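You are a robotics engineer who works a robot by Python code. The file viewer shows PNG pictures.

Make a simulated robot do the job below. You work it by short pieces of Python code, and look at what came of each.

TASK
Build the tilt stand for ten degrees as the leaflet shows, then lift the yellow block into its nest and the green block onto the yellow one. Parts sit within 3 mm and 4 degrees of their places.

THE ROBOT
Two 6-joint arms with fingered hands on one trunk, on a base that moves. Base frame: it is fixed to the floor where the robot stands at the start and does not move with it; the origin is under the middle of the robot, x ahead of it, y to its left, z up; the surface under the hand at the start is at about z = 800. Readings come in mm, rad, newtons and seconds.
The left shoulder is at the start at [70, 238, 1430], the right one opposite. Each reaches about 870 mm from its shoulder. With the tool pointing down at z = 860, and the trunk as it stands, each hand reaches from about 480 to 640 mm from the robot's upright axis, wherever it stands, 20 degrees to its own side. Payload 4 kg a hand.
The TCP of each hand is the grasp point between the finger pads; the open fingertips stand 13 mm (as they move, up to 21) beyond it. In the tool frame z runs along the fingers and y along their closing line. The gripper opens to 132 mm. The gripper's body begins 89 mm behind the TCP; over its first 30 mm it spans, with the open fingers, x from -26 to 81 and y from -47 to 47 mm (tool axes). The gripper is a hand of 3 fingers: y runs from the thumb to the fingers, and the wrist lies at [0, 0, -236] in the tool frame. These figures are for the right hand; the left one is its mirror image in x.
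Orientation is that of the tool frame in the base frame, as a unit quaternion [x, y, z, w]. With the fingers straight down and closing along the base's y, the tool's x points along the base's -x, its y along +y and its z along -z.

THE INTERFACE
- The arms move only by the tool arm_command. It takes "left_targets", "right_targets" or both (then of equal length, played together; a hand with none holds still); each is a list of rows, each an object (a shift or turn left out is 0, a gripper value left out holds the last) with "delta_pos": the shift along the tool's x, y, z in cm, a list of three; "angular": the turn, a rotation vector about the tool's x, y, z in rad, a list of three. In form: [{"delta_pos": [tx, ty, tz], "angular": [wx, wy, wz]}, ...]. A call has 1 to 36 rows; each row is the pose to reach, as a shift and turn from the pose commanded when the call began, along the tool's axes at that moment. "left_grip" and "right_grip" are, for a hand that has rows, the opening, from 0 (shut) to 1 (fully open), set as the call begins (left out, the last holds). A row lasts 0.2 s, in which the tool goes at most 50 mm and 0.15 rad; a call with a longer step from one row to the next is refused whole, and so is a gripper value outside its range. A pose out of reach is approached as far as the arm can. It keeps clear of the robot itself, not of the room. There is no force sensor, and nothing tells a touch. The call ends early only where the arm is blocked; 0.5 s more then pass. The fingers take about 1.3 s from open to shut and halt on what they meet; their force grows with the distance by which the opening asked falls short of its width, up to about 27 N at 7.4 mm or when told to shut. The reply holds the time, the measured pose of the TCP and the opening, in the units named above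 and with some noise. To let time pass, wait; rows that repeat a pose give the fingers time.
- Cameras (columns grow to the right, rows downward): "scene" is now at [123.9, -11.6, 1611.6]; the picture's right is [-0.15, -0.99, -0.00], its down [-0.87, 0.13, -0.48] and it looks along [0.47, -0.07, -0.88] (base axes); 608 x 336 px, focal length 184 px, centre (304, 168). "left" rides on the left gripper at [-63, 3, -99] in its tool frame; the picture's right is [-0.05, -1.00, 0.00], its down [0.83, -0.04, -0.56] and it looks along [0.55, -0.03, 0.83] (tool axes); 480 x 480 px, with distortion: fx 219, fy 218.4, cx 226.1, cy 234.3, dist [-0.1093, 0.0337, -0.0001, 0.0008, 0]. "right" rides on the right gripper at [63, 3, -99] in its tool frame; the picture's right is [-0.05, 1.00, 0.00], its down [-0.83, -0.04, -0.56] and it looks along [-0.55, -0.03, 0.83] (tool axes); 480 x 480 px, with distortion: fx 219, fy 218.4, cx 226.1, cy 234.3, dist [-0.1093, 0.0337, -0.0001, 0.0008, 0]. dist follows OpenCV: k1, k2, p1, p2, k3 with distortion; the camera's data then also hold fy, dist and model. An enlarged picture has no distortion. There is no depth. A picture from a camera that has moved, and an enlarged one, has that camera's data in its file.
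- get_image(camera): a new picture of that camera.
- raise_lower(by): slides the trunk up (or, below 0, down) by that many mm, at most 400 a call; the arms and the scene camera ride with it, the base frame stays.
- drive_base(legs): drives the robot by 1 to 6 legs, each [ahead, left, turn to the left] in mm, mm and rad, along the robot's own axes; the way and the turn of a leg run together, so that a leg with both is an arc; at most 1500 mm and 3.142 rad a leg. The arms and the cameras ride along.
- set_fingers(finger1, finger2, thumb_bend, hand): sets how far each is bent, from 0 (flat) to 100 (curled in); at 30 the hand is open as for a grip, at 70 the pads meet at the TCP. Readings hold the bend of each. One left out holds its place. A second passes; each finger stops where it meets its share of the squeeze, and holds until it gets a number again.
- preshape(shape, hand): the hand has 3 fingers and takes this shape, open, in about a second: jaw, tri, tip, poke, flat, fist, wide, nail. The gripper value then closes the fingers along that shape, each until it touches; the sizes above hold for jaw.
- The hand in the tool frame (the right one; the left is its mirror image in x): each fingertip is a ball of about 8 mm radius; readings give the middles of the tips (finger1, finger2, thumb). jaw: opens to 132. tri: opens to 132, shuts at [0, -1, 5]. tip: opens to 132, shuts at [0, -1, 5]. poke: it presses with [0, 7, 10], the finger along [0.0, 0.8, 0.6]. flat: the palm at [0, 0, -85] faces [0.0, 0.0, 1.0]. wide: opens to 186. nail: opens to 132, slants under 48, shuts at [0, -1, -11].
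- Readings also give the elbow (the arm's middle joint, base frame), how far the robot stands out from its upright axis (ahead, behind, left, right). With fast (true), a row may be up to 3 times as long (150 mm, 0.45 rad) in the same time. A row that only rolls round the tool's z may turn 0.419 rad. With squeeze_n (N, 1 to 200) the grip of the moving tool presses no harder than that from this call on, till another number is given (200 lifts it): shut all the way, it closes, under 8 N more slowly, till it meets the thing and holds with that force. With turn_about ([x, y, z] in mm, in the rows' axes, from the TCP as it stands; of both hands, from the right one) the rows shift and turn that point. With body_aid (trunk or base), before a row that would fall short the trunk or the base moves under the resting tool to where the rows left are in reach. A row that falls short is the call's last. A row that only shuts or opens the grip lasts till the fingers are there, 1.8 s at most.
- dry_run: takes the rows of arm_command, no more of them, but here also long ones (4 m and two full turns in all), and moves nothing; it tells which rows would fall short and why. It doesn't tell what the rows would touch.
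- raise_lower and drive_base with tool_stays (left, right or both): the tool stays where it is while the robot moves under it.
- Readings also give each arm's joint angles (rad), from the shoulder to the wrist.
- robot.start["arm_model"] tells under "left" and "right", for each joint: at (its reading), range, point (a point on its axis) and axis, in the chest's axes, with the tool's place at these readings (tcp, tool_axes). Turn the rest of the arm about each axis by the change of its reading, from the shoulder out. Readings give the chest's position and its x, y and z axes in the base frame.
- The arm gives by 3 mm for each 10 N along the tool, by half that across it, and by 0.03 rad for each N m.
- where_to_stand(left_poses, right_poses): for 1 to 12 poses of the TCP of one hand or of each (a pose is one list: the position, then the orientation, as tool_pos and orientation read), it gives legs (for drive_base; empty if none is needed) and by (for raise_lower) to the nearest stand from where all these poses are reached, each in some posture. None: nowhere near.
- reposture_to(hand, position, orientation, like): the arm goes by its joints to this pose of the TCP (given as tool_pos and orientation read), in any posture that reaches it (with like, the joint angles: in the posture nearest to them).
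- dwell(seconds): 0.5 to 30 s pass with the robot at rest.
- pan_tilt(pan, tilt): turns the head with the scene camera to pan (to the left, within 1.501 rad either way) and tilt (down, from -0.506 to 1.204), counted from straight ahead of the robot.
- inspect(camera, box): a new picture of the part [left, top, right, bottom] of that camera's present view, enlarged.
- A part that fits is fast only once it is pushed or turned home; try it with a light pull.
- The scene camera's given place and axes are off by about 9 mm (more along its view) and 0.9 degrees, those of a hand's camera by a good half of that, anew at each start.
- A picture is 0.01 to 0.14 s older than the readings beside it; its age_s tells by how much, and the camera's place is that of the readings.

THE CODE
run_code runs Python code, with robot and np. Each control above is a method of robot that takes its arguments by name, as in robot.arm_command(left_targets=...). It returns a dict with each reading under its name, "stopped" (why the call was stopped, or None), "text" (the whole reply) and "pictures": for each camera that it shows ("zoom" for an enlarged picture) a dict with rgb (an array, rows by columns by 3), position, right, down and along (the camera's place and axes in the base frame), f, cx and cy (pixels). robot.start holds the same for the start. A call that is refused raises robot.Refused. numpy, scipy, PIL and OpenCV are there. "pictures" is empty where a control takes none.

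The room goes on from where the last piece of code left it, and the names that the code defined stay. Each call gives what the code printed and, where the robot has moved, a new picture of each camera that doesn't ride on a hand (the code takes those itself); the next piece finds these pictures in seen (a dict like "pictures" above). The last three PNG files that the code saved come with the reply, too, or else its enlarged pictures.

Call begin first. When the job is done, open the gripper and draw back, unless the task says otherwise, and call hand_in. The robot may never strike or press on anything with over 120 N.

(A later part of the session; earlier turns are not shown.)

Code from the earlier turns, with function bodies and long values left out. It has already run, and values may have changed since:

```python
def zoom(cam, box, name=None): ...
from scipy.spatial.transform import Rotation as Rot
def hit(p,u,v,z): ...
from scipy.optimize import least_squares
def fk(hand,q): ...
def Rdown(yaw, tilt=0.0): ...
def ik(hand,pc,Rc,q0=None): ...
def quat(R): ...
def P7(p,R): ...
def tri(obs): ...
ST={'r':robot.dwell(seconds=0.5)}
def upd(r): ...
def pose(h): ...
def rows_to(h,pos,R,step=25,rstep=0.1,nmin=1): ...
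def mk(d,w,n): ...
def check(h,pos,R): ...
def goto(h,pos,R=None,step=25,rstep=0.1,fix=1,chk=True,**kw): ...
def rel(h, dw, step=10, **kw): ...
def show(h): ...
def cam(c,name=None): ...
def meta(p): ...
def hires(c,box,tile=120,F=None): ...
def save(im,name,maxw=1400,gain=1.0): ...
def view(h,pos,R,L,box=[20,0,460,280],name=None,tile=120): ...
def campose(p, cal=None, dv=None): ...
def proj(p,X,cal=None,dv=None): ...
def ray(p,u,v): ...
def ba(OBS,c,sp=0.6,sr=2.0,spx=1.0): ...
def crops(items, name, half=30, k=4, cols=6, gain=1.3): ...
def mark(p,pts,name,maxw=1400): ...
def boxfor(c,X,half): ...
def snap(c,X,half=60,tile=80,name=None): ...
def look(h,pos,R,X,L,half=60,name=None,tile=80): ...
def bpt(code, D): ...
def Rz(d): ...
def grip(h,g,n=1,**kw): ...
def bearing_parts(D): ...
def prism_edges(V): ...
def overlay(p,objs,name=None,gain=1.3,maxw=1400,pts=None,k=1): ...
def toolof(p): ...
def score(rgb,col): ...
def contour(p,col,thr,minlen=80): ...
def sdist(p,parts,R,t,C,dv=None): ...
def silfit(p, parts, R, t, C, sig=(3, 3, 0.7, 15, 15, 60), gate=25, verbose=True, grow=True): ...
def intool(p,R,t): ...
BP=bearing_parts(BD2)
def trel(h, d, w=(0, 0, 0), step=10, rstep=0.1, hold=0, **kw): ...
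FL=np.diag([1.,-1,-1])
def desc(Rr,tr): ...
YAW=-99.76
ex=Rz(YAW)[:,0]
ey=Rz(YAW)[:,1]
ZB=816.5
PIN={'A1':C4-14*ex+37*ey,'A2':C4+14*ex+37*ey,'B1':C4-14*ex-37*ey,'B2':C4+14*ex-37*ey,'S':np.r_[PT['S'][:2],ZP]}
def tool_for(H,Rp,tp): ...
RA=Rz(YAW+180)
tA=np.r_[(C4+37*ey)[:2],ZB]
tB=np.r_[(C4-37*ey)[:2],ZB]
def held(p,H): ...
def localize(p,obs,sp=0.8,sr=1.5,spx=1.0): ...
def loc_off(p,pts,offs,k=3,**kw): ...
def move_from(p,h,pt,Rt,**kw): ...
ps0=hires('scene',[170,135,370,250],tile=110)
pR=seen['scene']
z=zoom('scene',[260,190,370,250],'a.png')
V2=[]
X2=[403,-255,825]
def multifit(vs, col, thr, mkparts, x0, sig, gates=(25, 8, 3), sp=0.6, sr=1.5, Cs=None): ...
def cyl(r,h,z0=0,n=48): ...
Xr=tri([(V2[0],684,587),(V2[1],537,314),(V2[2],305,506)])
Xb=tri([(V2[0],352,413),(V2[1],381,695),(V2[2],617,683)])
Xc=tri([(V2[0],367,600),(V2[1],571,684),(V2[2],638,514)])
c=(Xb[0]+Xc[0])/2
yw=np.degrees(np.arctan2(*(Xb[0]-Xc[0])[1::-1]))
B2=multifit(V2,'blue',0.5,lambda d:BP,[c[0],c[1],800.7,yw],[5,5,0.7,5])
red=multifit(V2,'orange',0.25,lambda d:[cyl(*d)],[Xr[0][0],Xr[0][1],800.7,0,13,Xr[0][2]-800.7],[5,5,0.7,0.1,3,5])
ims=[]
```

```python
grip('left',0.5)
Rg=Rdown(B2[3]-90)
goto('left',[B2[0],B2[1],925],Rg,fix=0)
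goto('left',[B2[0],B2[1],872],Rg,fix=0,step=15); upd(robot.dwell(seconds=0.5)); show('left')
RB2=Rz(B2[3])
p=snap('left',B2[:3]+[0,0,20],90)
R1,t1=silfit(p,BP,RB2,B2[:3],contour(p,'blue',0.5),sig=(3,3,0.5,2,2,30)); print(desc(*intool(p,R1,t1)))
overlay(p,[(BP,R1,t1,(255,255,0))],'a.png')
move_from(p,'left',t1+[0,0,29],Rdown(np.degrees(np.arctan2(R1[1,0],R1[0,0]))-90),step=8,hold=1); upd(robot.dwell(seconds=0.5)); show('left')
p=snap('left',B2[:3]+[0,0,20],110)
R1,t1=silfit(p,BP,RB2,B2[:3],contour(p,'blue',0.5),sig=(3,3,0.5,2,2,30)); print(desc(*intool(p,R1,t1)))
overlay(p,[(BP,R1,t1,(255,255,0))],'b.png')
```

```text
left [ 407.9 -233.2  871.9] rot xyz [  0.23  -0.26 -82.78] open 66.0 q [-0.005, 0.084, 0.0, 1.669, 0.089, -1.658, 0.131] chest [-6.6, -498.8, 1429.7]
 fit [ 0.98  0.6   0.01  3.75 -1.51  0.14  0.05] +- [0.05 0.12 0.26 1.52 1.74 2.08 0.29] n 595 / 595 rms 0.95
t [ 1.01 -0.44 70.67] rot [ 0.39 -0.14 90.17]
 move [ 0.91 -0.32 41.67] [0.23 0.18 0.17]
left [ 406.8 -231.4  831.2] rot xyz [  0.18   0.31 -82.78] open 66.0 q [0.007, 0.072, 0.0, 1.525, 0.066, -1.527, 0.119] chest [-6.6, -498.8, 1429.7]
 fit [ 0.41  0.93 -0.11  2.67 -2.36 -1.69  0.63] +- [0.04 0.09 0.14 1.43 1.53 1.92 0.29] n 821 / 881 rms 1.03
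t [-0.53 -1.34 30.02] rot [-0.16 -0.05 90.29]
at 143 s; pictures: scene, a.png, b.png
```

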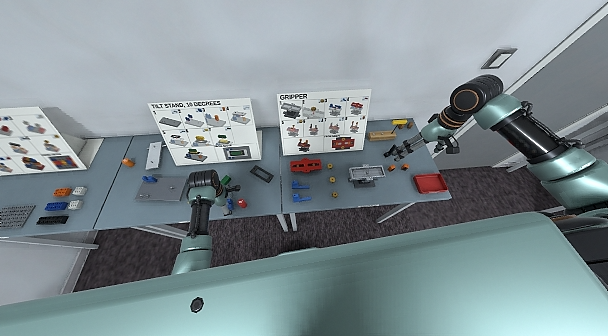

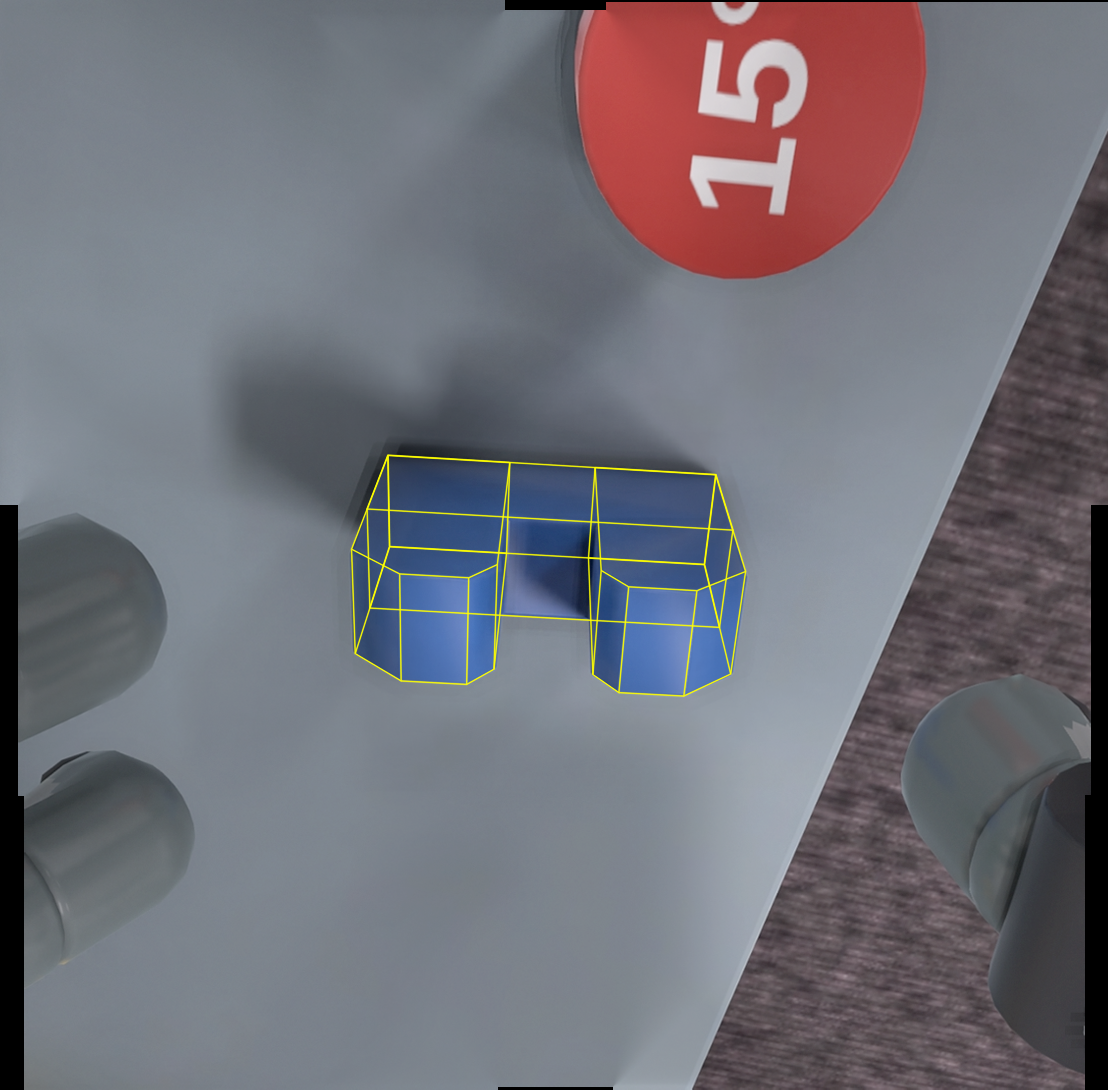

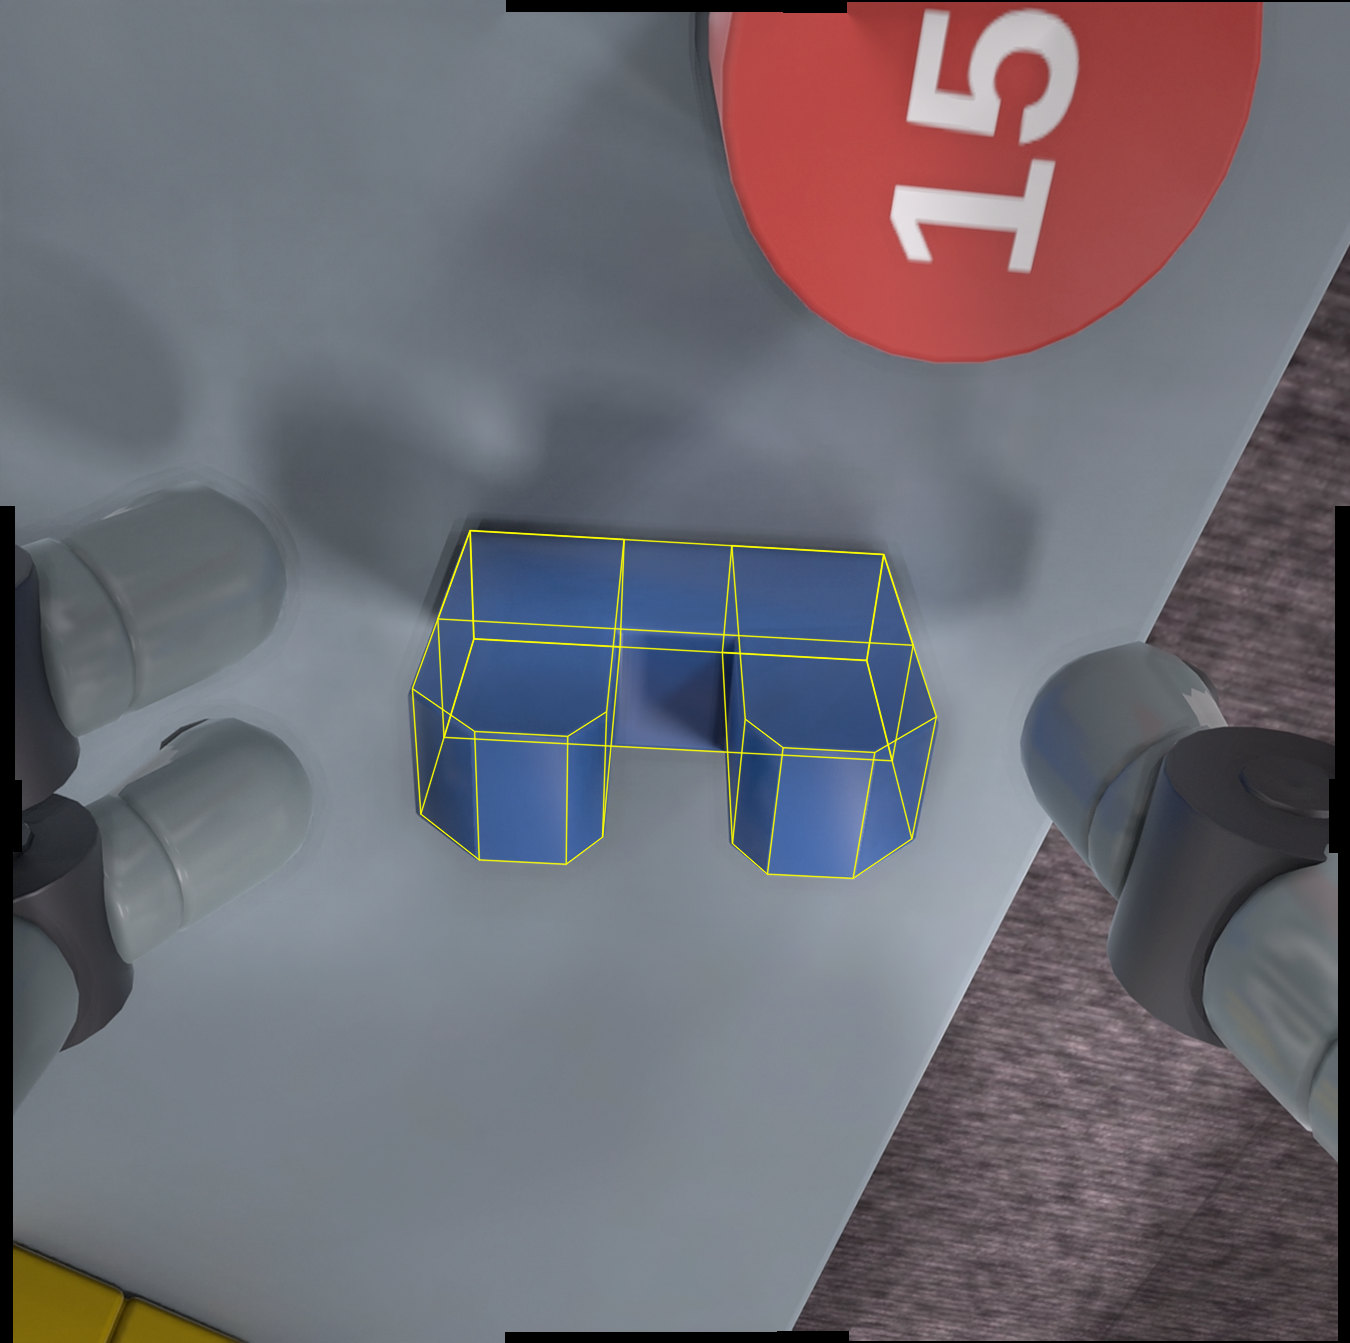

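```python
trel('left',[-0.5,-1.7,2],hold=1)
r=grip('left',0.0,squeeze_n=9); r=upd(robot.dwell(seconds=0.7)); print(r['left_opening'],r['left_fingertips']); show('left')
p=snap('left',B2[:3]+[0,0,20],100)
R1,t1=silfit(p,BP,RB2,B2[:3],contour(p,'blue',0.5),sig=(3,3,0.7,30,20,40)); print(desc(*intool(p,R1,t1)))
overlay(p,[(BP,R1,t1,(255,255,0))],'a.png')
```

```text
36.4 [[-11.9, 23.1, 4.6], [12.5, 28.6, 4.7], [0.7, -25.7, 4.3]]
left [ 406.1 -232.8  828.9] rot xyz [  0.18   0.31 -82.78] open 36.4 q [0.002, 0.07, 0.0, 1.525, 0.065, -1.522, 0.119] chest [-6.6, -498.8, 1429.7]
 fit [ 0.44 -0.3   0.15 -9.77  6.65  7.64  0.81] +- [0.07 0.09 0.15 2.21 2.76 2.37 0.3 ] n 679 / 969 rms 1.38
t [ 0.11  1.69 27.71] rot [-0.81 -0.57 89.71]
at 146 s; pictures: scene, a.png
```

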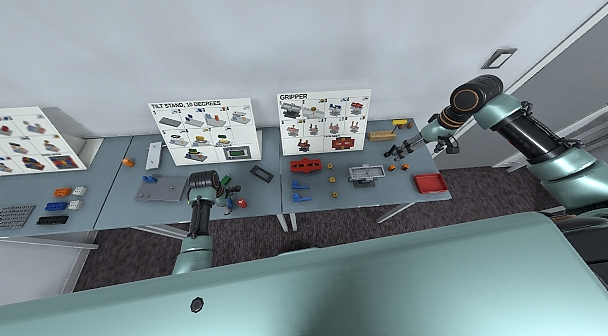

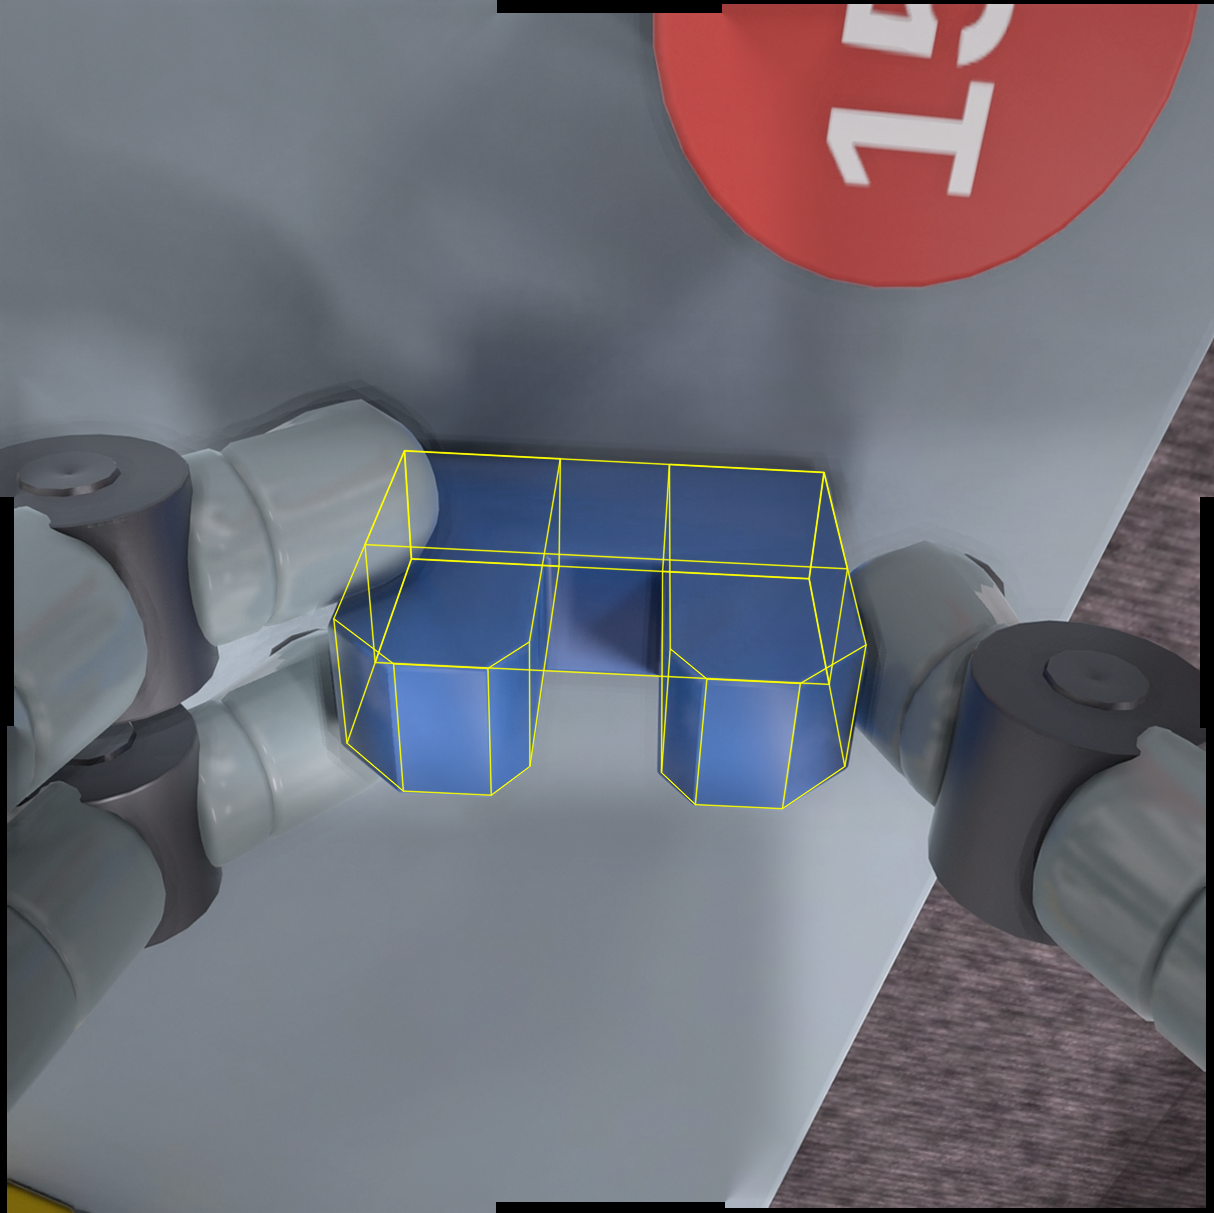

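```python
HB=intool(p,R1,t1)
trel('left',[0,0,-12],step=4); r=upd(robot.dwell(seconds=1.5)); print(r['left_opening'],r['left_fingertips']); show('left')
p=snap('left',pose('left')[0]+[0,0,-8],100)
R1,t1=silfit(p,BP,*held(p,HB),contour(p,'blue',0.5),sig=(2,2,1.5,30,20,40)); print(desc(*intool(p,R1,t1)))
overlay(p,[(BP,R1,t1,(255,255,0))],'a.png')
```

```text
36.4 [[-11.8, 23.2, 4.3], [12.5, 28.6, 4.7], [0.7, -25.7, 4.3]]
left [ 407.1 -232.   840.3] rot xyz [  0.18   0.31 -82.78] open 36.4 q [-0.002, 0.072, 0.0, 1.567, 0.066, -1.56, 0.122] chest [-6.6, -498.8, 1429.7]
 fit [  0.17  -0.26   0.01 -10.97  -2.22  -1.89   0.75] +- [0.07 0.09 0.15 2.38 2.85 2.53 0.3 ] n 660 / 959 rms 1.34
t [-0.15  1.86 27.7 ] rot [-1.44 -0.44 89.82]
at 149 s; pictures: scene, a.png
```

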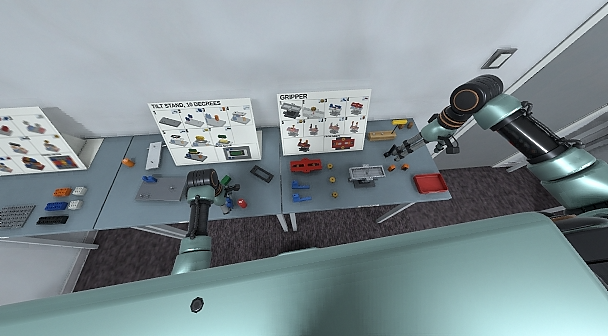

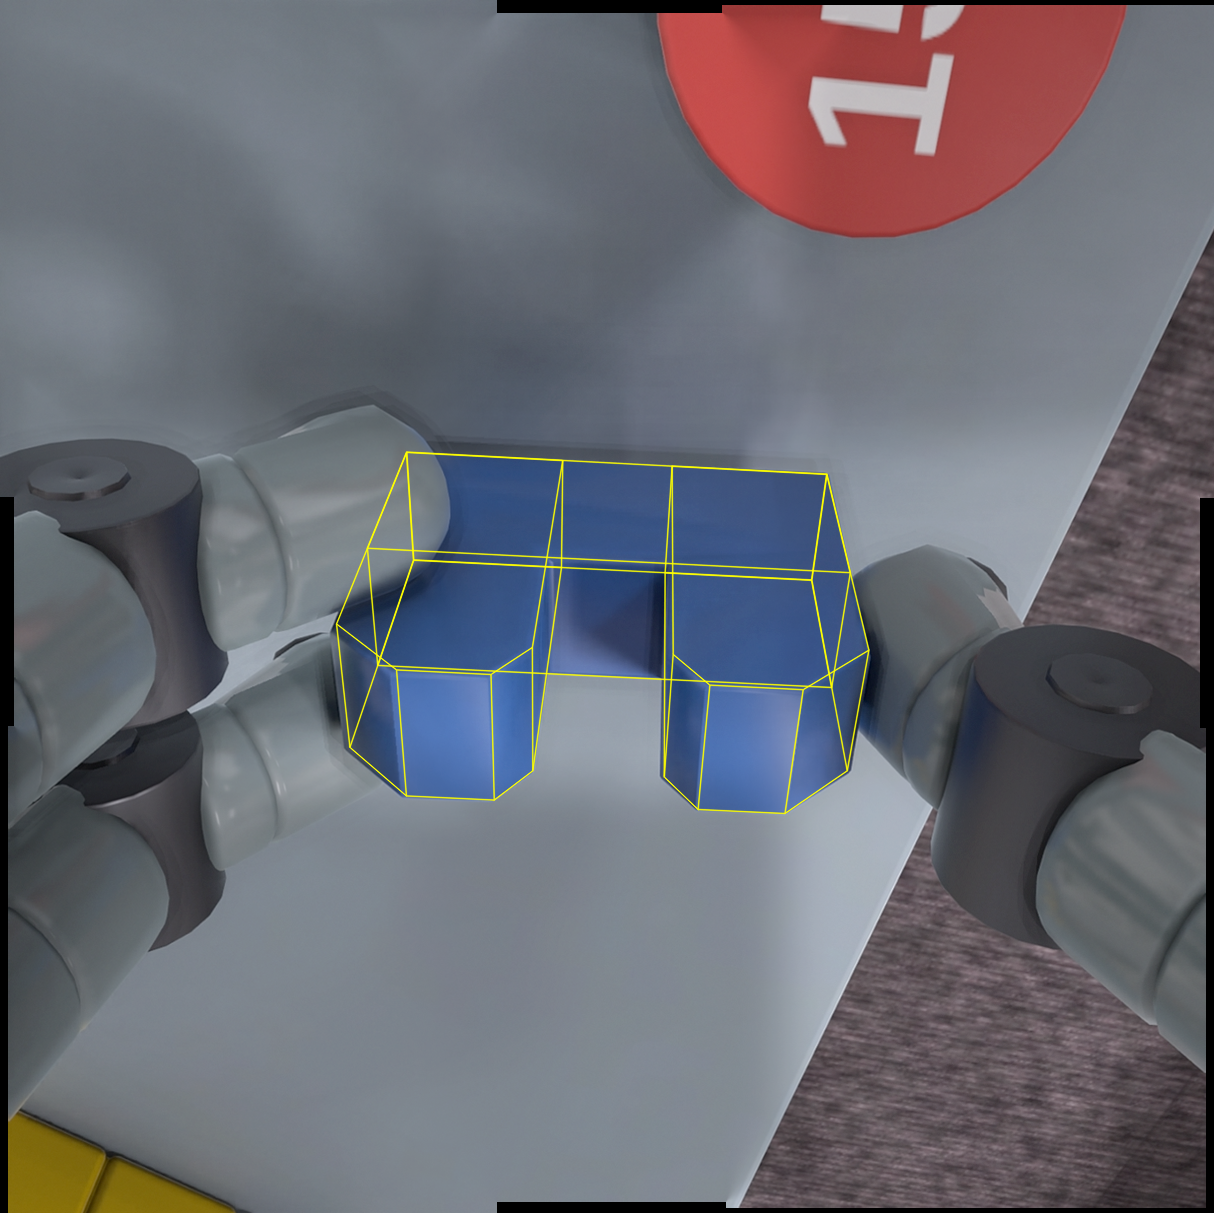

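```python
p_prev=p; HB=intool(p,R1,t1)
r=upd(robot.dwell(seconds=6)); print(r['left_opening'],r['left_fingertips'])
p=snap('left',pose('left')[0]+[0,0,-8],100)
R1,t1=silfit(p,BP,*held(p,HB),contour(p,'blue',0.5),sig=(2,2,1.5,30,20,40)); print(desc(*intool(p,R1,t1)))
save(np.vstack([overlay(q,[])[380:900] [:,:1200] for q in (p_prev,p)]),'a.png')
```

```text
35.9 [[-11.5, 24.2, 5.0], [12.5, 28.6, 4.7], [0.7, -25.7, 4.3]]
 fit [ 0.01  0.44 -0.2  15.63  4.62  0.35  0.59] +- [0.08 0.1  0.16 2.53 2.86 2.52 0.31] n 648 / 948 rms 1.33
t [ 0.28  1.87 27.9 ] rot [-0.55 -0.71 89.8 ]
at 155 s; pictures: scene, a.png
```

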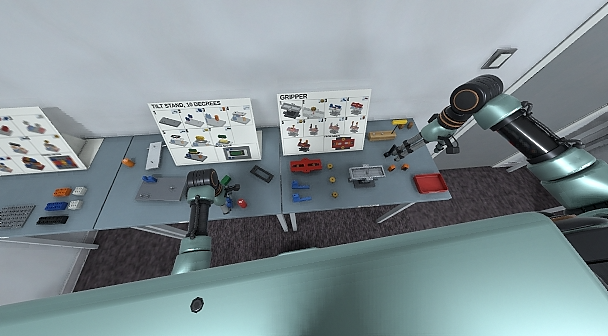

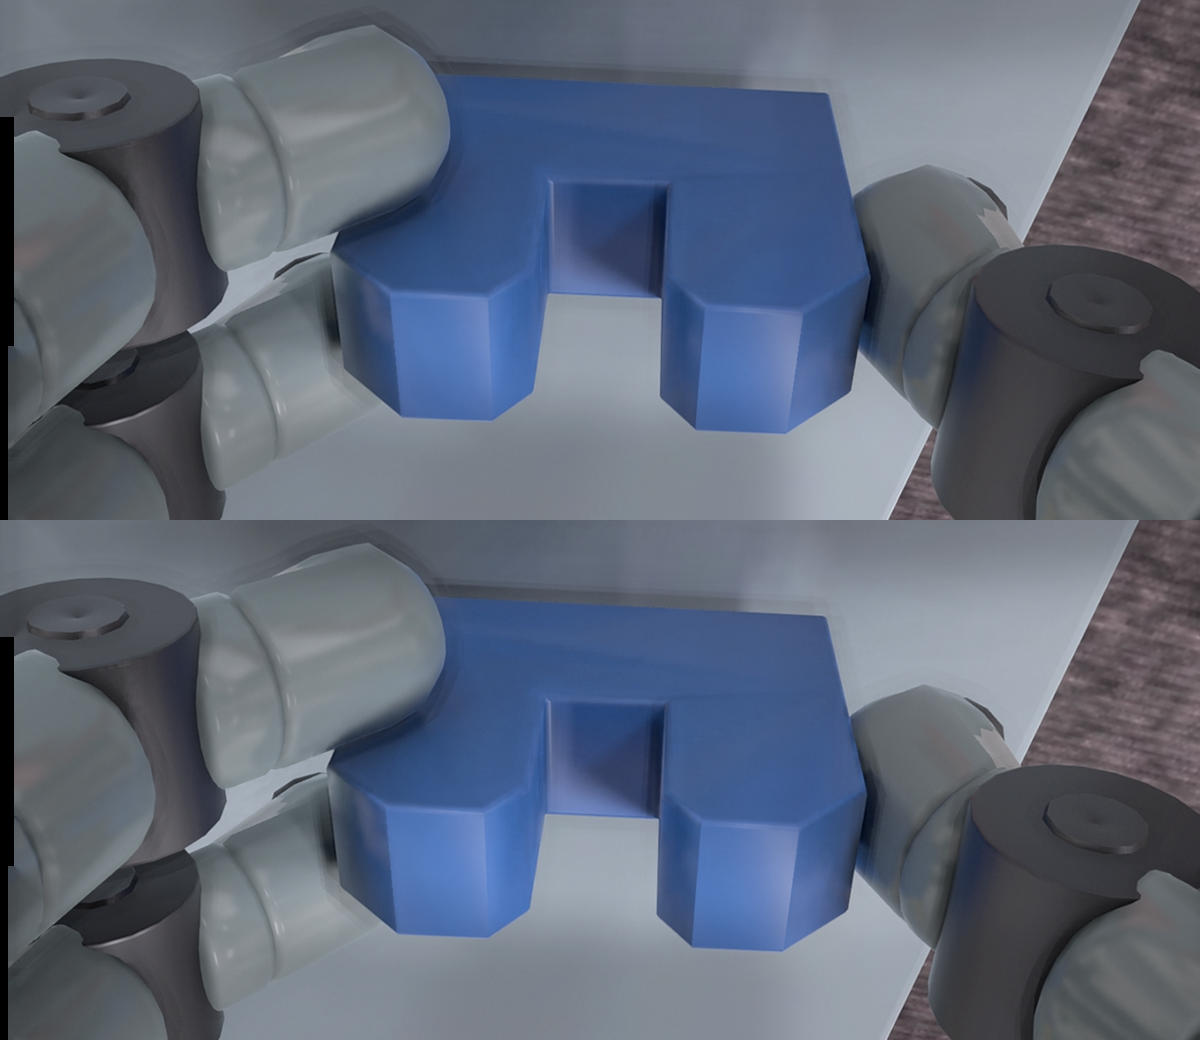

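```python
HB=intool(p,R1,t1)
trel('left',[0,0,-80],step=12); show('left')
goto('left',[440,-232,920],Rdown(-9.76),fix=0,step=12,rstep=0.08); show('left')
upd(robot.drive_base(legs=[[55,378,0]])); print(ST['r']['robot x, y, heading'],ST['r']['left_opening']); show('left')
RBp=Rz(YAW+180)
pt,Rt=tool_for((Rot.from_euler('xyz',[0,0,89.8],degrees=True).as_matrix()@FL,HB[1]),RBp,tB+[0,0,14+32]); print(pt,Rot.from_matrix(Rt@Rdown(0).T).as_euler('xyz',degrees=True))
goto('left',pt-12*ey,Rt,fix=0,step=12); upd(robot.dwell(seconds=0.5)); show('left')
p=hires('left',[90,20,440,300],90)
R1,t1=silfit(p,BP,*held(p,HB),contour(p,'blue',0.5),sig=(2,2,0.5,30,20,40)); print(desc(*intool(p,R1,t1)))
overlay(p,[(BP,R1,t1,(255,255,0)),(BP,RA,tA,(0,255,0))],'a.png',pts=list(PIN.values()))
crops([(p,n,*proj(p,PIN[n])[0]) for n in ['B1','B2','S']],'b.png',half=60,k=3,cols=3)
```

```text
left [ 405.8 -233.2  921. ] rot xyz [ -0.4    0.11 -82.78] open 35.9 q [0.01, 0.094, 0.0, 1.806, 0.098, -1.82, 0.145] chest [-6.7, -498.8, 1429.7]
left [ 439.6 -231.1  918.8] rot xyz [ 0.14 -0.33 -9.87] open 35.9 q [0.105, 0.086, 0.0, 1.693, 0.086, -1.791, 1.405] chest [-7.0, -497.7, 1429.2]
[46.4, -114.8, -0.005] 35.9
left [497.1 147.2 919.1] rot xyz [  0.12  -0.1  -10.44] open 35.9 q [0.105, 0.086, 0.0, 1.693, 0.084, -1.791, 1.403] chest [49.0, -115.1, 1427.8]
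[505.75 142.67 890.4 ] [ 0.    0.   -9.96]
left [494.7 143.6 890.5] rot xyz [ 0.12 -0.1  -9.87] open 35.9 q [0.089, 0.072, 0.0, 1.62, 0.07, -1.705, 1.405] chest [48.6, -116.6, 1428.7]
 fit [ 0.17 -0.27  0.69  9.25 -1.76  4.82  0.27] +- [0.08 0.1  0.14 2.35 3.06 2.61 0.29] n 633 / 1741 rms 1.36
t [ 0.02  2.05 27.22] rot [-0.01 -0.61 89.53]
at 166 s; pictures: scene, a.png, b.png
```

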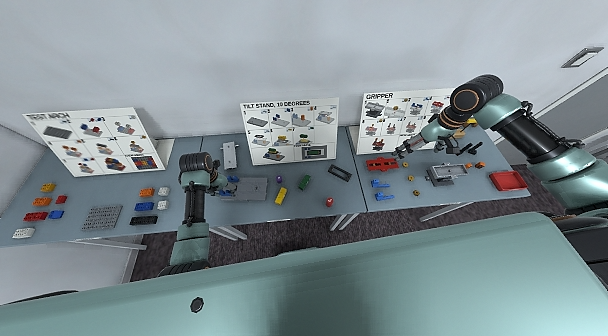

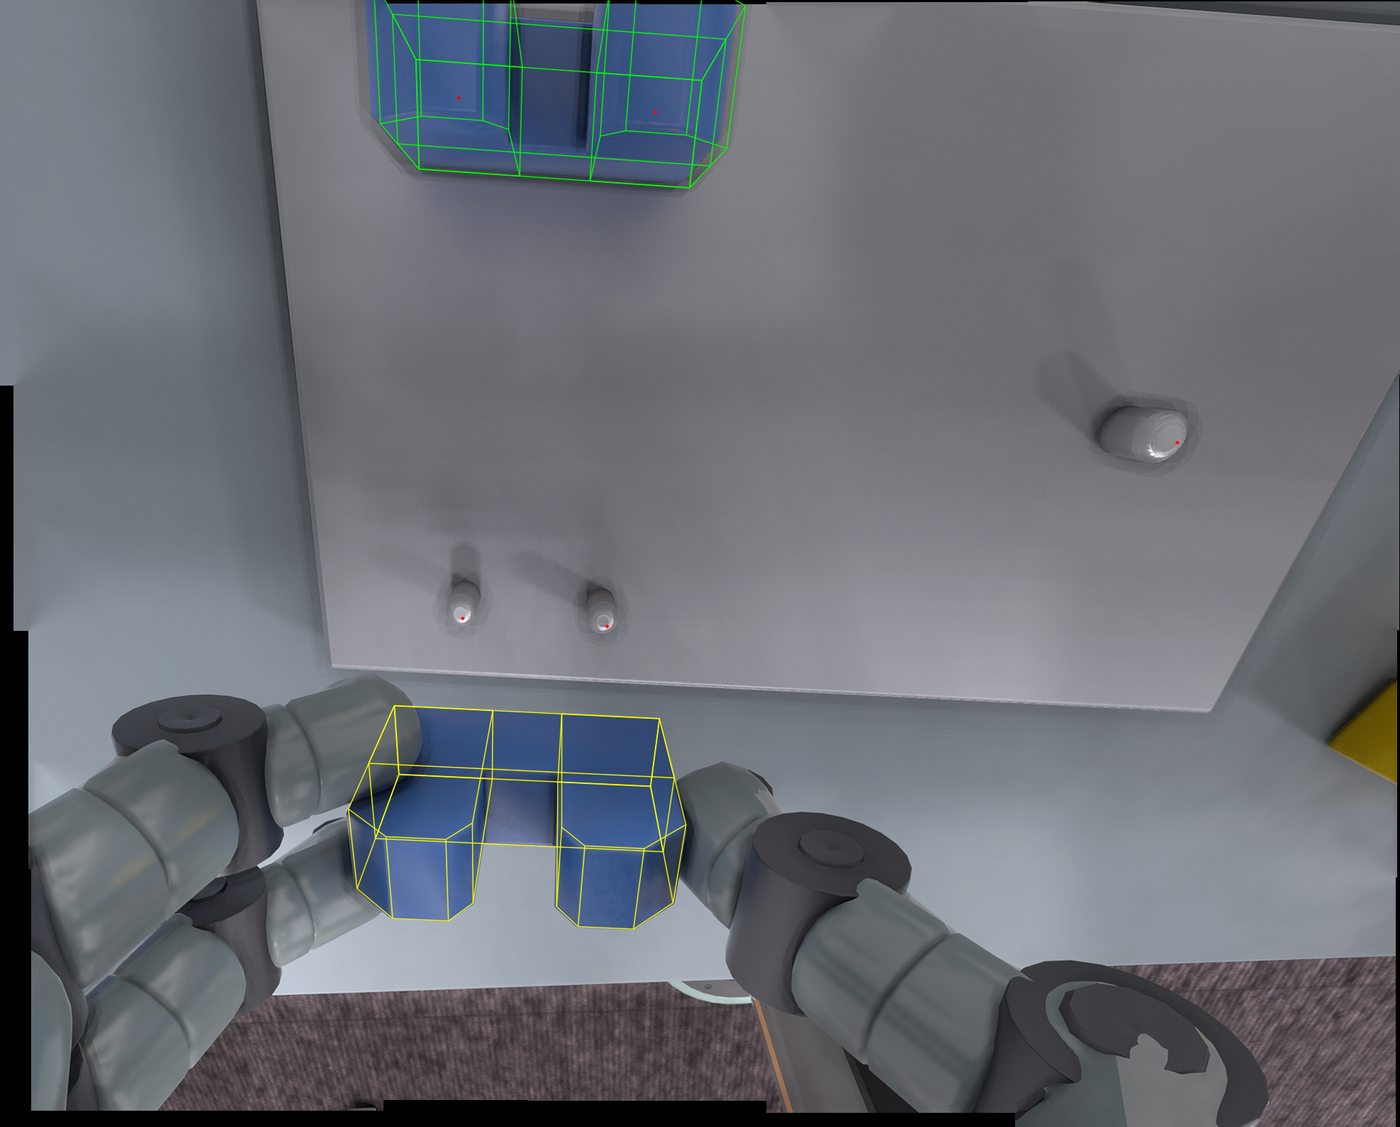

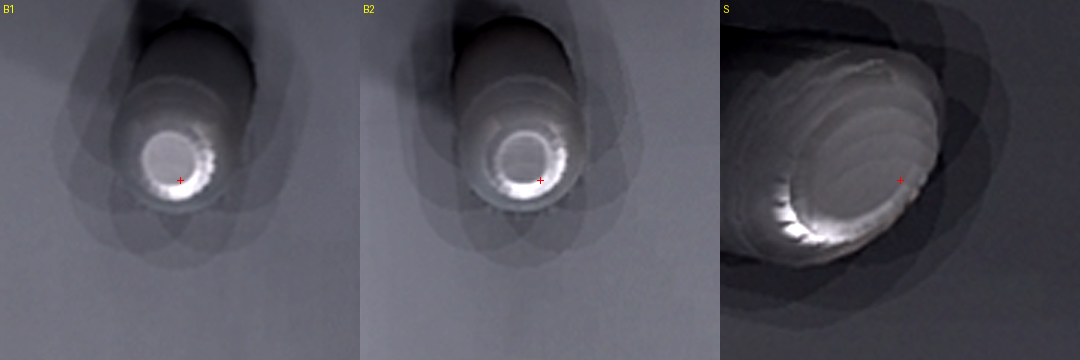

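```python
HB=intool(p,R1,t1)
loc_off(p,PIN,dict(B1=(-11,-22),B2=(-17,-22),S=(-38,-23)))
move_from(p,'left',*tool_for(HB,RBp,tB-9*ey+[0,0,13.7+4]),step=8,hold=1); upd(robot.dwell(seconds=0.5)); show('left')
p=hires('left',[150,100,460,290],80)
R1,t1=silfit(p,BP,*held(p,HB),contour(p,'blue',0.5),sig=(2,2,0.5,30,20,40)); print(desc(*intool(p,R1,t1)))
overlay(p,[(BP,R1,t1,(255,255,0))],'a.png',pts=list(PIN.values()))
crops([(p,n,*proj(p,PIN[n])[0]) for n in ['B1','B2','S']],'b.png',half=60,k=3,cols=3)
```

```text
dv [-0.56 -0.53  1.53 -0.8   0.46 -0.63] res [-0.51  0.02  0.22 -0.2   0.37  0.4 ]
 move [-3.01  0.07 28.9 ] [-0.4   0.04  0.34]
left [497.3 143.3 860.4] rot xyz [  0.23   0.02 -10.44] open 35.9 q [0.099, 0.063, 0.0, 1.513, 0.059, -1.611, 1.389] chest [48.6, -116.6, 1428.7]
 fit [-0.06  0.14 -0.02  4.2   3.3   3.1   0.56] +- [0.07 0.09 0.13 2.1  2.56 2.2  0.29] n 691 / 1084 rms 1.11
t [ 0.16  1.99 27.23] rot [ 0.23 -0.8  89.35]
at 167 s; pictures: scene, a.png, b.png
```

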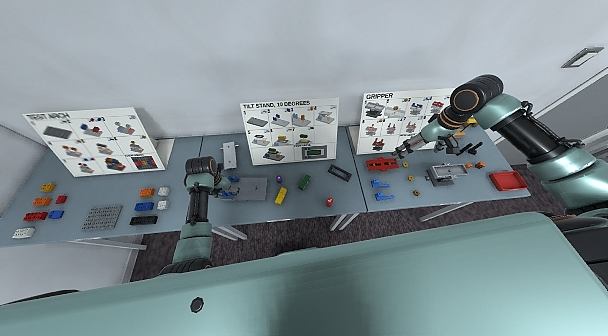

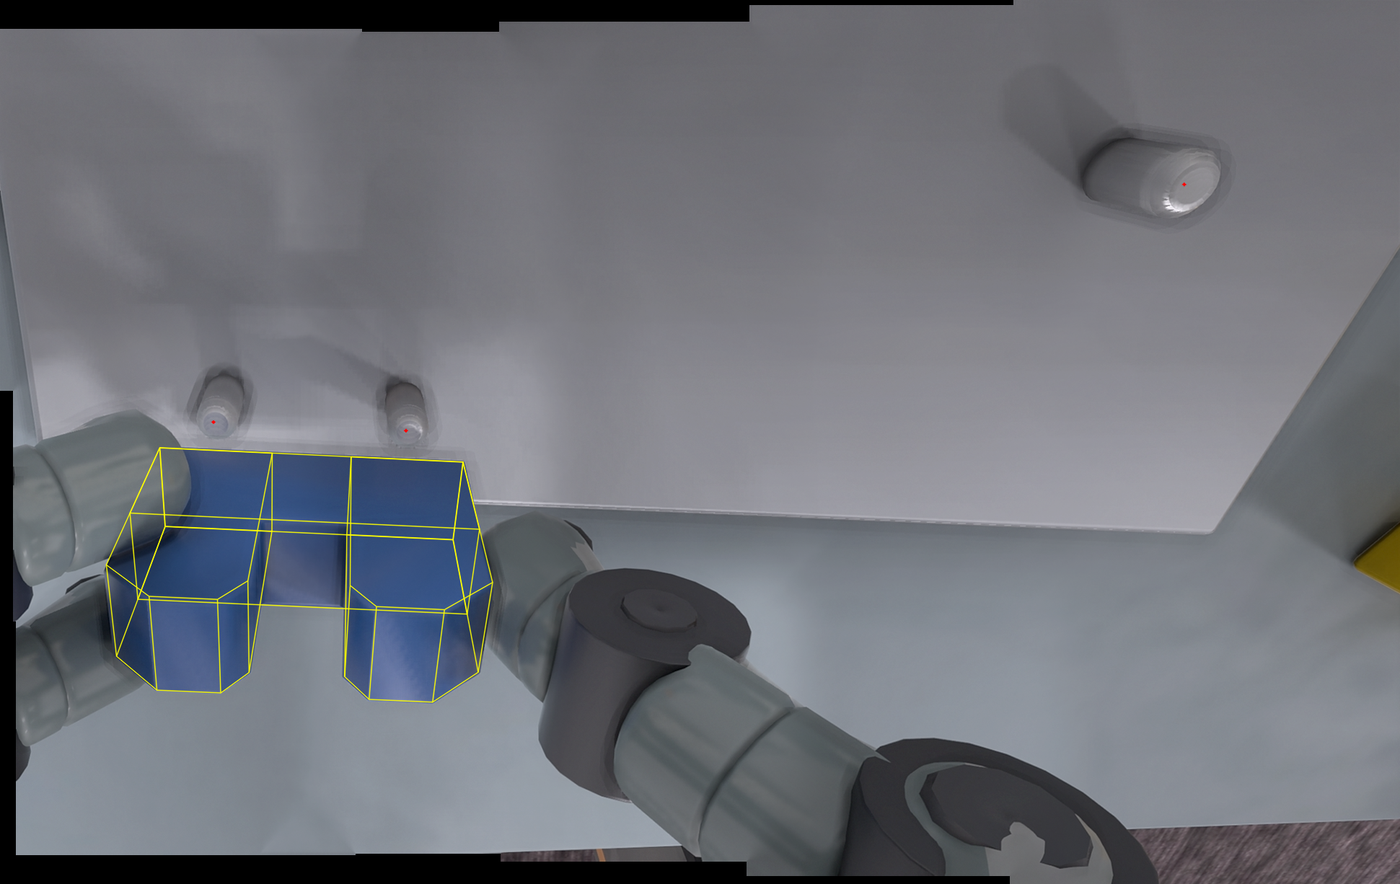

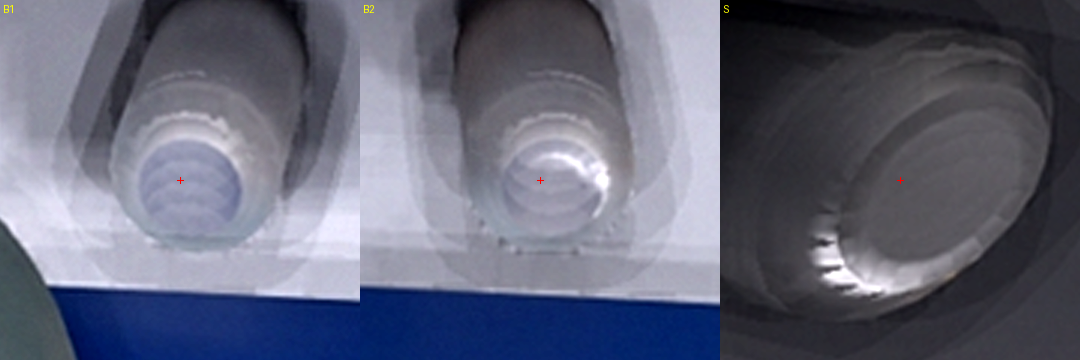

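```python
HB=intool(p,R1,t1)
loc_off(p,PIN,dict(B1=(10,9),B2=(13,6),S=(45,5)))
def err(p,H,Rt_,tt):
    Rp,tp=held(p,H); print(' err ex,ey,z',np.array([(tp-tt)@ex,(tp-tt)@ey,tp[2]-tt[2]]),Rot.from_matrix(Rt_.T@Rp).as_euler('xyz',degrees=True)); return tp
err(p,HB,RBp,tB)
move_from(p,'left',*tool_for(HB,RBp,tB+[0,0,13.7+2.5]),step=4,hold=1); upd(robot.dwell(seconds=0.5)); show('left')
p=hires('left',[150,100,460,290],80)
R1,t1=silfit(p,BP,*held(p,HB),contour(p,'blue',0.5),sig=(2,2,0.5,30,20,40)); print(desc(*intool(p,R1,t1)))
overlay(p,[(BP,R1,t1,(255,255,0))],'a.png',pts=list(PIN.values()))
crops([(p,n,*proj(p,PIN[n])[0]) for n in ['B1','B2','S']],'b.png',half=90,k=2,cols=3)
```

```text
dv [-0.03  0.38 -0.99  0.84  0.01  0.47] res [-0.22 -0.47  0.53  0.81 -0.32 -0.36]
 err ex,ey,z [ 0.01 -9.28 16.47] [0.22 0.49 0.06]
 move [-9.18 -0.13  0.28] [-0.49 -0.22  0.05]
left [506.3 141.9 860.9] rot xyz [  0.73  -0.39 -10.44] open 35.9 q [0.122, 0.054, 0.0, 1.491, 0.042, -1.602, 1.389] chest [48.6, -116.6, 1428.7]
 fit [ 0.05 -0.05  0.03 -0.43 -2.08 -2.15  0.67] +- [0.07 0.08 0.13 2.17 2.75 2.32 0.28] n 657 / 1089 rms 1.12
t [ 0.11  2.04 27.2 ] rot [ 0.2  -0.68 89.47]
at 169 s; pictures: scene, a.png, b.png
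```

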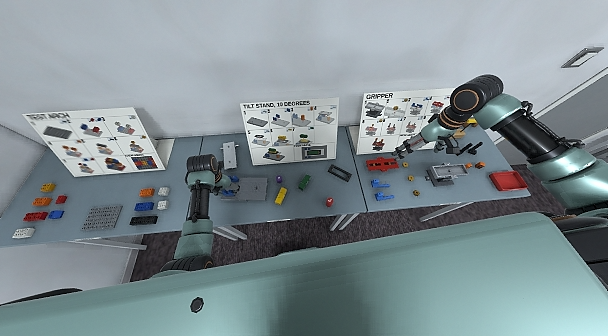

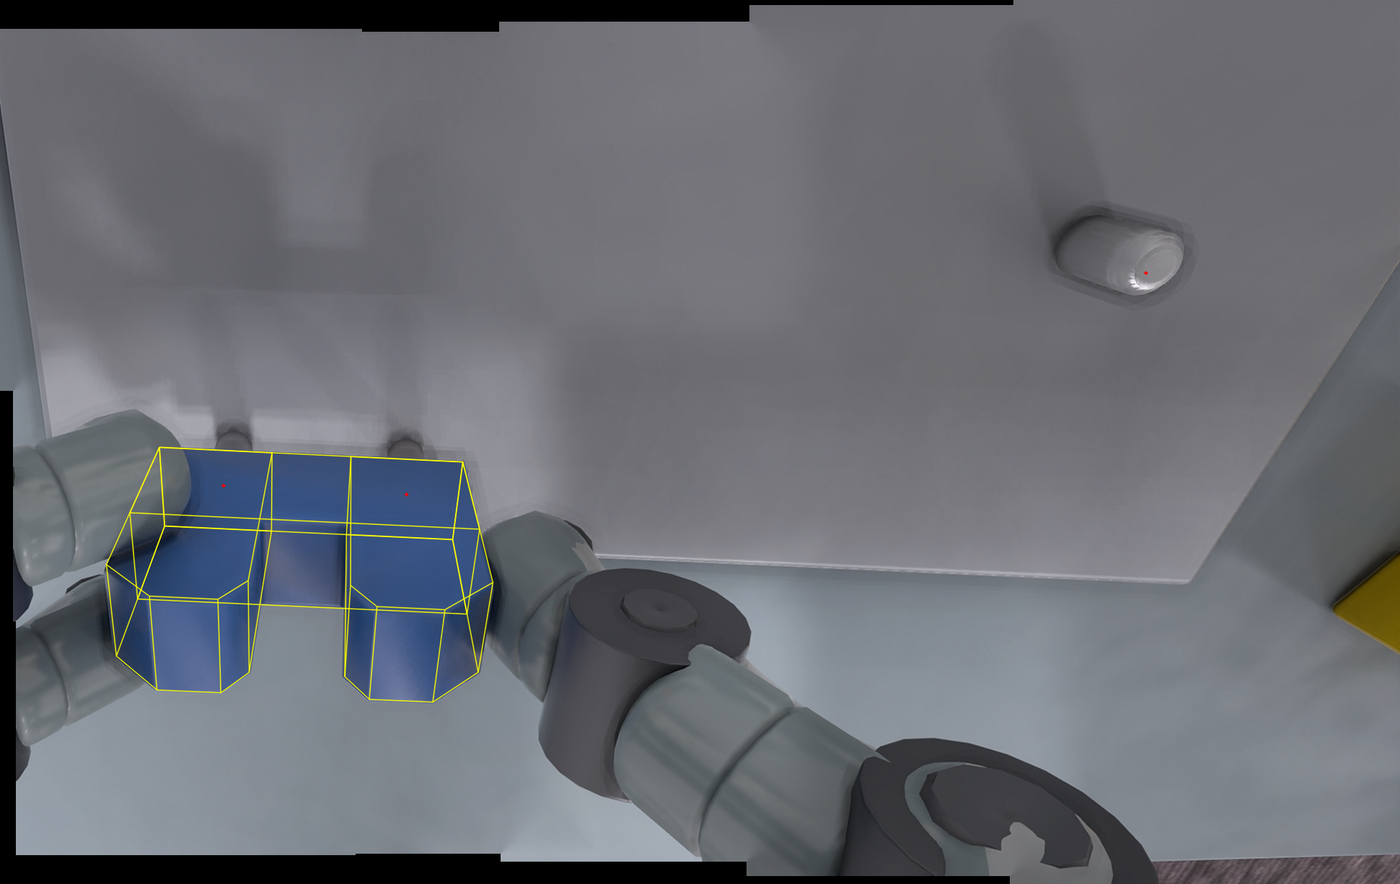

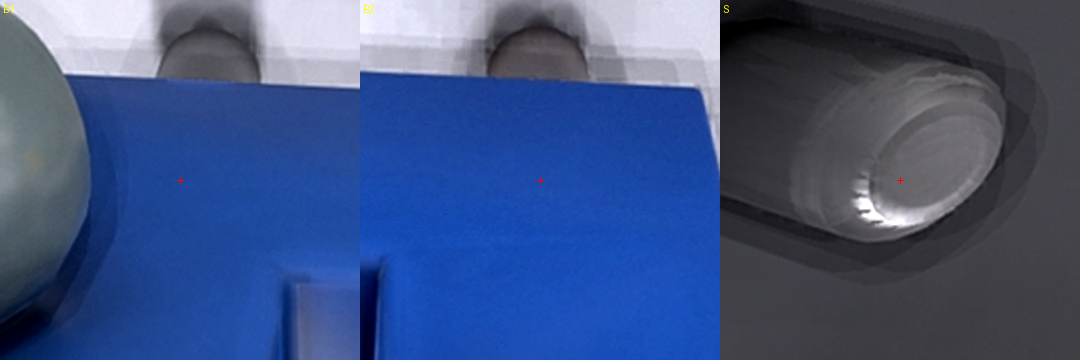

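```python
HB=intool(p,R1,t1)
ob=[(PIN['S'],proj(p,PIN['S'])[0]+np.array([32,-22])/2)]
for n,o in dict(B1=(30,-152),B2=(-2,-153)).items(): ob.append((np.r_[(PIN[n]+3*ey)[:2],ZB],proj(p,PIN[n])[0]+np.array(o)/2))
localize(p,ob,spx=1.5)
tp=err(p,HB,RBp,tB)
d=tB-tp; d[2]=0
if np.linalg.norm(d)<1.5:
    rel('left',d+[0,0,-1],step=2)
    rel('left',[0,0,-8],step=1.5); upd(robot.dwell(seconds=0.5)); show('left')
    p=hires('left',[150,100,460,290],80)
    R1,t1=silfit(p,BP,*held(p,HB),contour(p,'blue',0.5),sig=(2,2,2,30,20,40)); print(desc(*intool(p,R1,t1)),t1-tB)
    overlay(p,[(BP,R1,t1,(255,255,0))],'a.png',pts=list(PIN.values()))
    crops([(p,n,*proj(p,PIN[n])[0]) for n in ['S']],'b.png',half=90,k=2,cols=1)
```

```text
dv [-0.88  0.3  -0.99 -0.03  0.01 -1.68] res [-0.3   1.33 -0.53 -0.58  0.84 -0.99]
 err ex,ey,z [-0.84  0.59 17.6 ] [-0.18 -0.19 -0.19]
left [505.8 142.4 853.1] rot xyz [  0.73  -0.39 -10.44] open 35.9 q [0.122, 0.052, 0.0, 1.463, 0.04, -1.574, 1.388] chest [48.7, -116.6, 1428.7]
 fit [-0.1  -0.22  0.14 -7.1   1.12  1.31 -0.63] +- [0.07 0.1  0.15 2.22 2.6  2.24 0.34] n 671 / 1053 rms 1.25
t [-0.11  1.94 27.06] rot [-0.2  -0.74 89.4 ] [ 1.36 -0.68  8.24]
at 172 s; pictures: scene, a.png, b.png
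```

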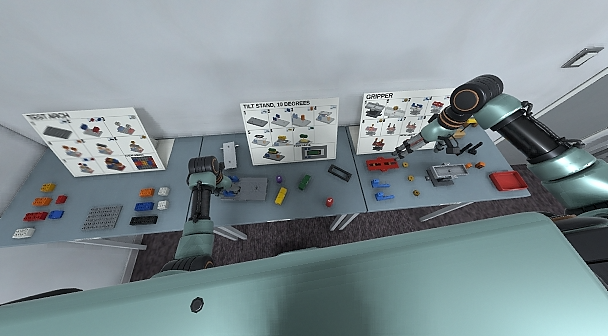

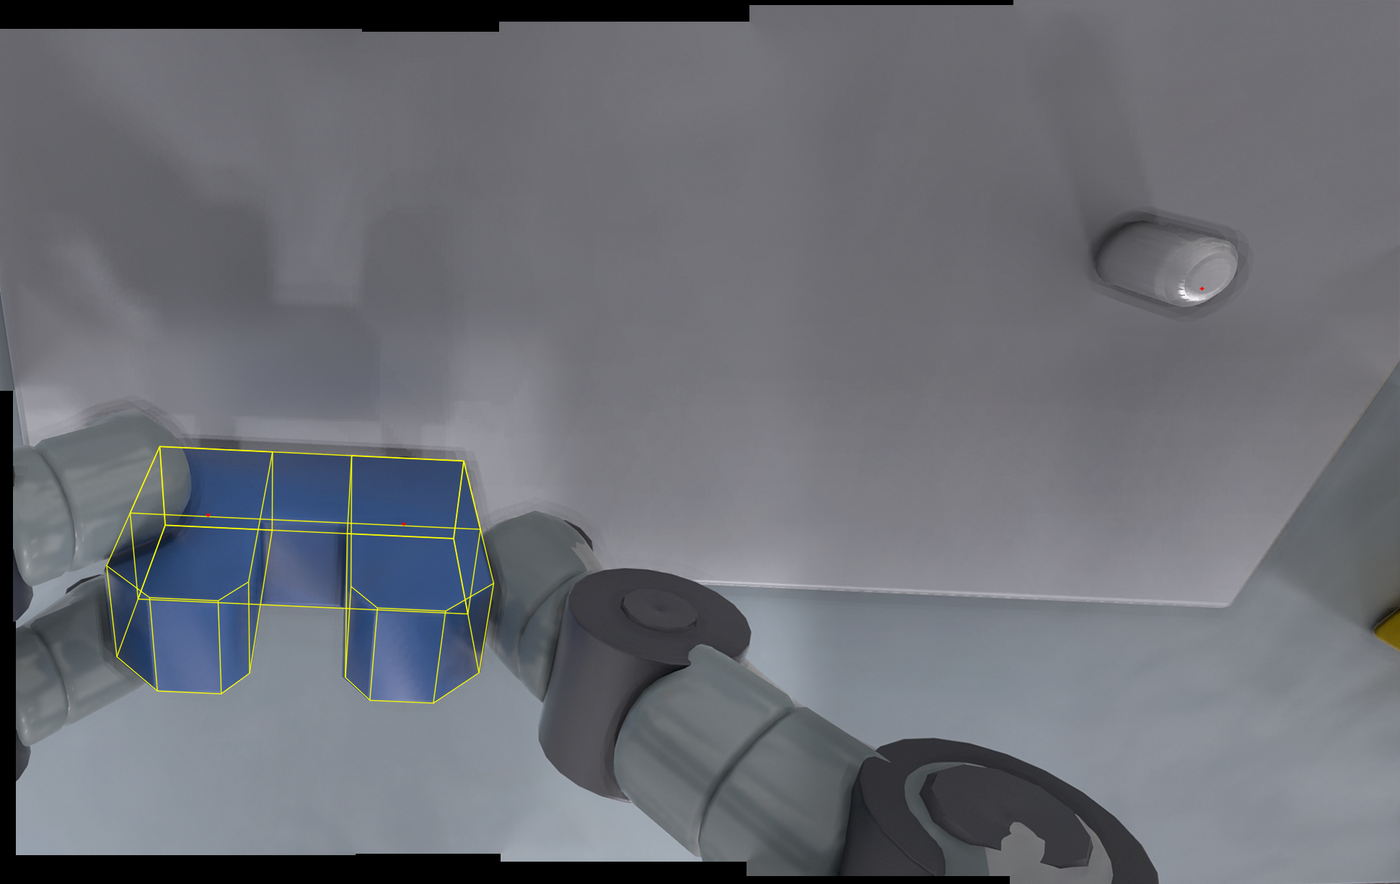

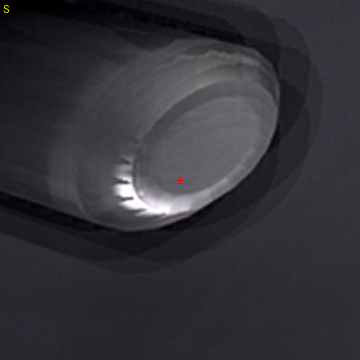

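```python
HB=intool(p,R1,t1)
rel('left',[0,0,-8],step=1.5); upd(robot.dwell(seconds=0.5)); show('left')
rel('left',[0,0,-2.5],step=1); upd(robot.dwell(seconds=0.5)); show('left')
p=hires('left',[150,100,460,290],80)
R1,t1=silfit(p,BP,*held(p,HB),contour(p,'blue',0.5),sig=(2,2,2,30,20,40)); print(desc(*intool(p,R1,t1)),t1-tB)
overlay(p,[(BP,R1,t1,(255,255,0))],'a.png',pts=list(PIN.values()))
```

```text
left [504.7 141.6 846.4] rot xyz [  0.73  -0.39 -10.44] open 35.8 q [0.122, 0.049, 0.0, 1.44, 0.037, -1.55, 1.388] chest [48.8, -116.5, 1428.7]
left [505.7 141.2 843.6] rot xyz [  1.07  -0.36 -10.33] open 36.0 q [0.126, 0.047, 0.0, 1.431, 0.033, -1.545, 1.388] chest [48.2, -116.8, 1428.7]
 fit [ 0.23  0.32  0.33 14.31 -5.02 -0.91 -0.43] +- [0.07 0.09 0.14 2.18 2.65 2.43 0.32] n 683 / 1054 rms 1.33
t [ 0.21  2.17 26.73] rot [ 0.62 -0.45 89.45] [ 0.42 -0.85  0.57]
at 175 s; pictures: scene, a.png
```

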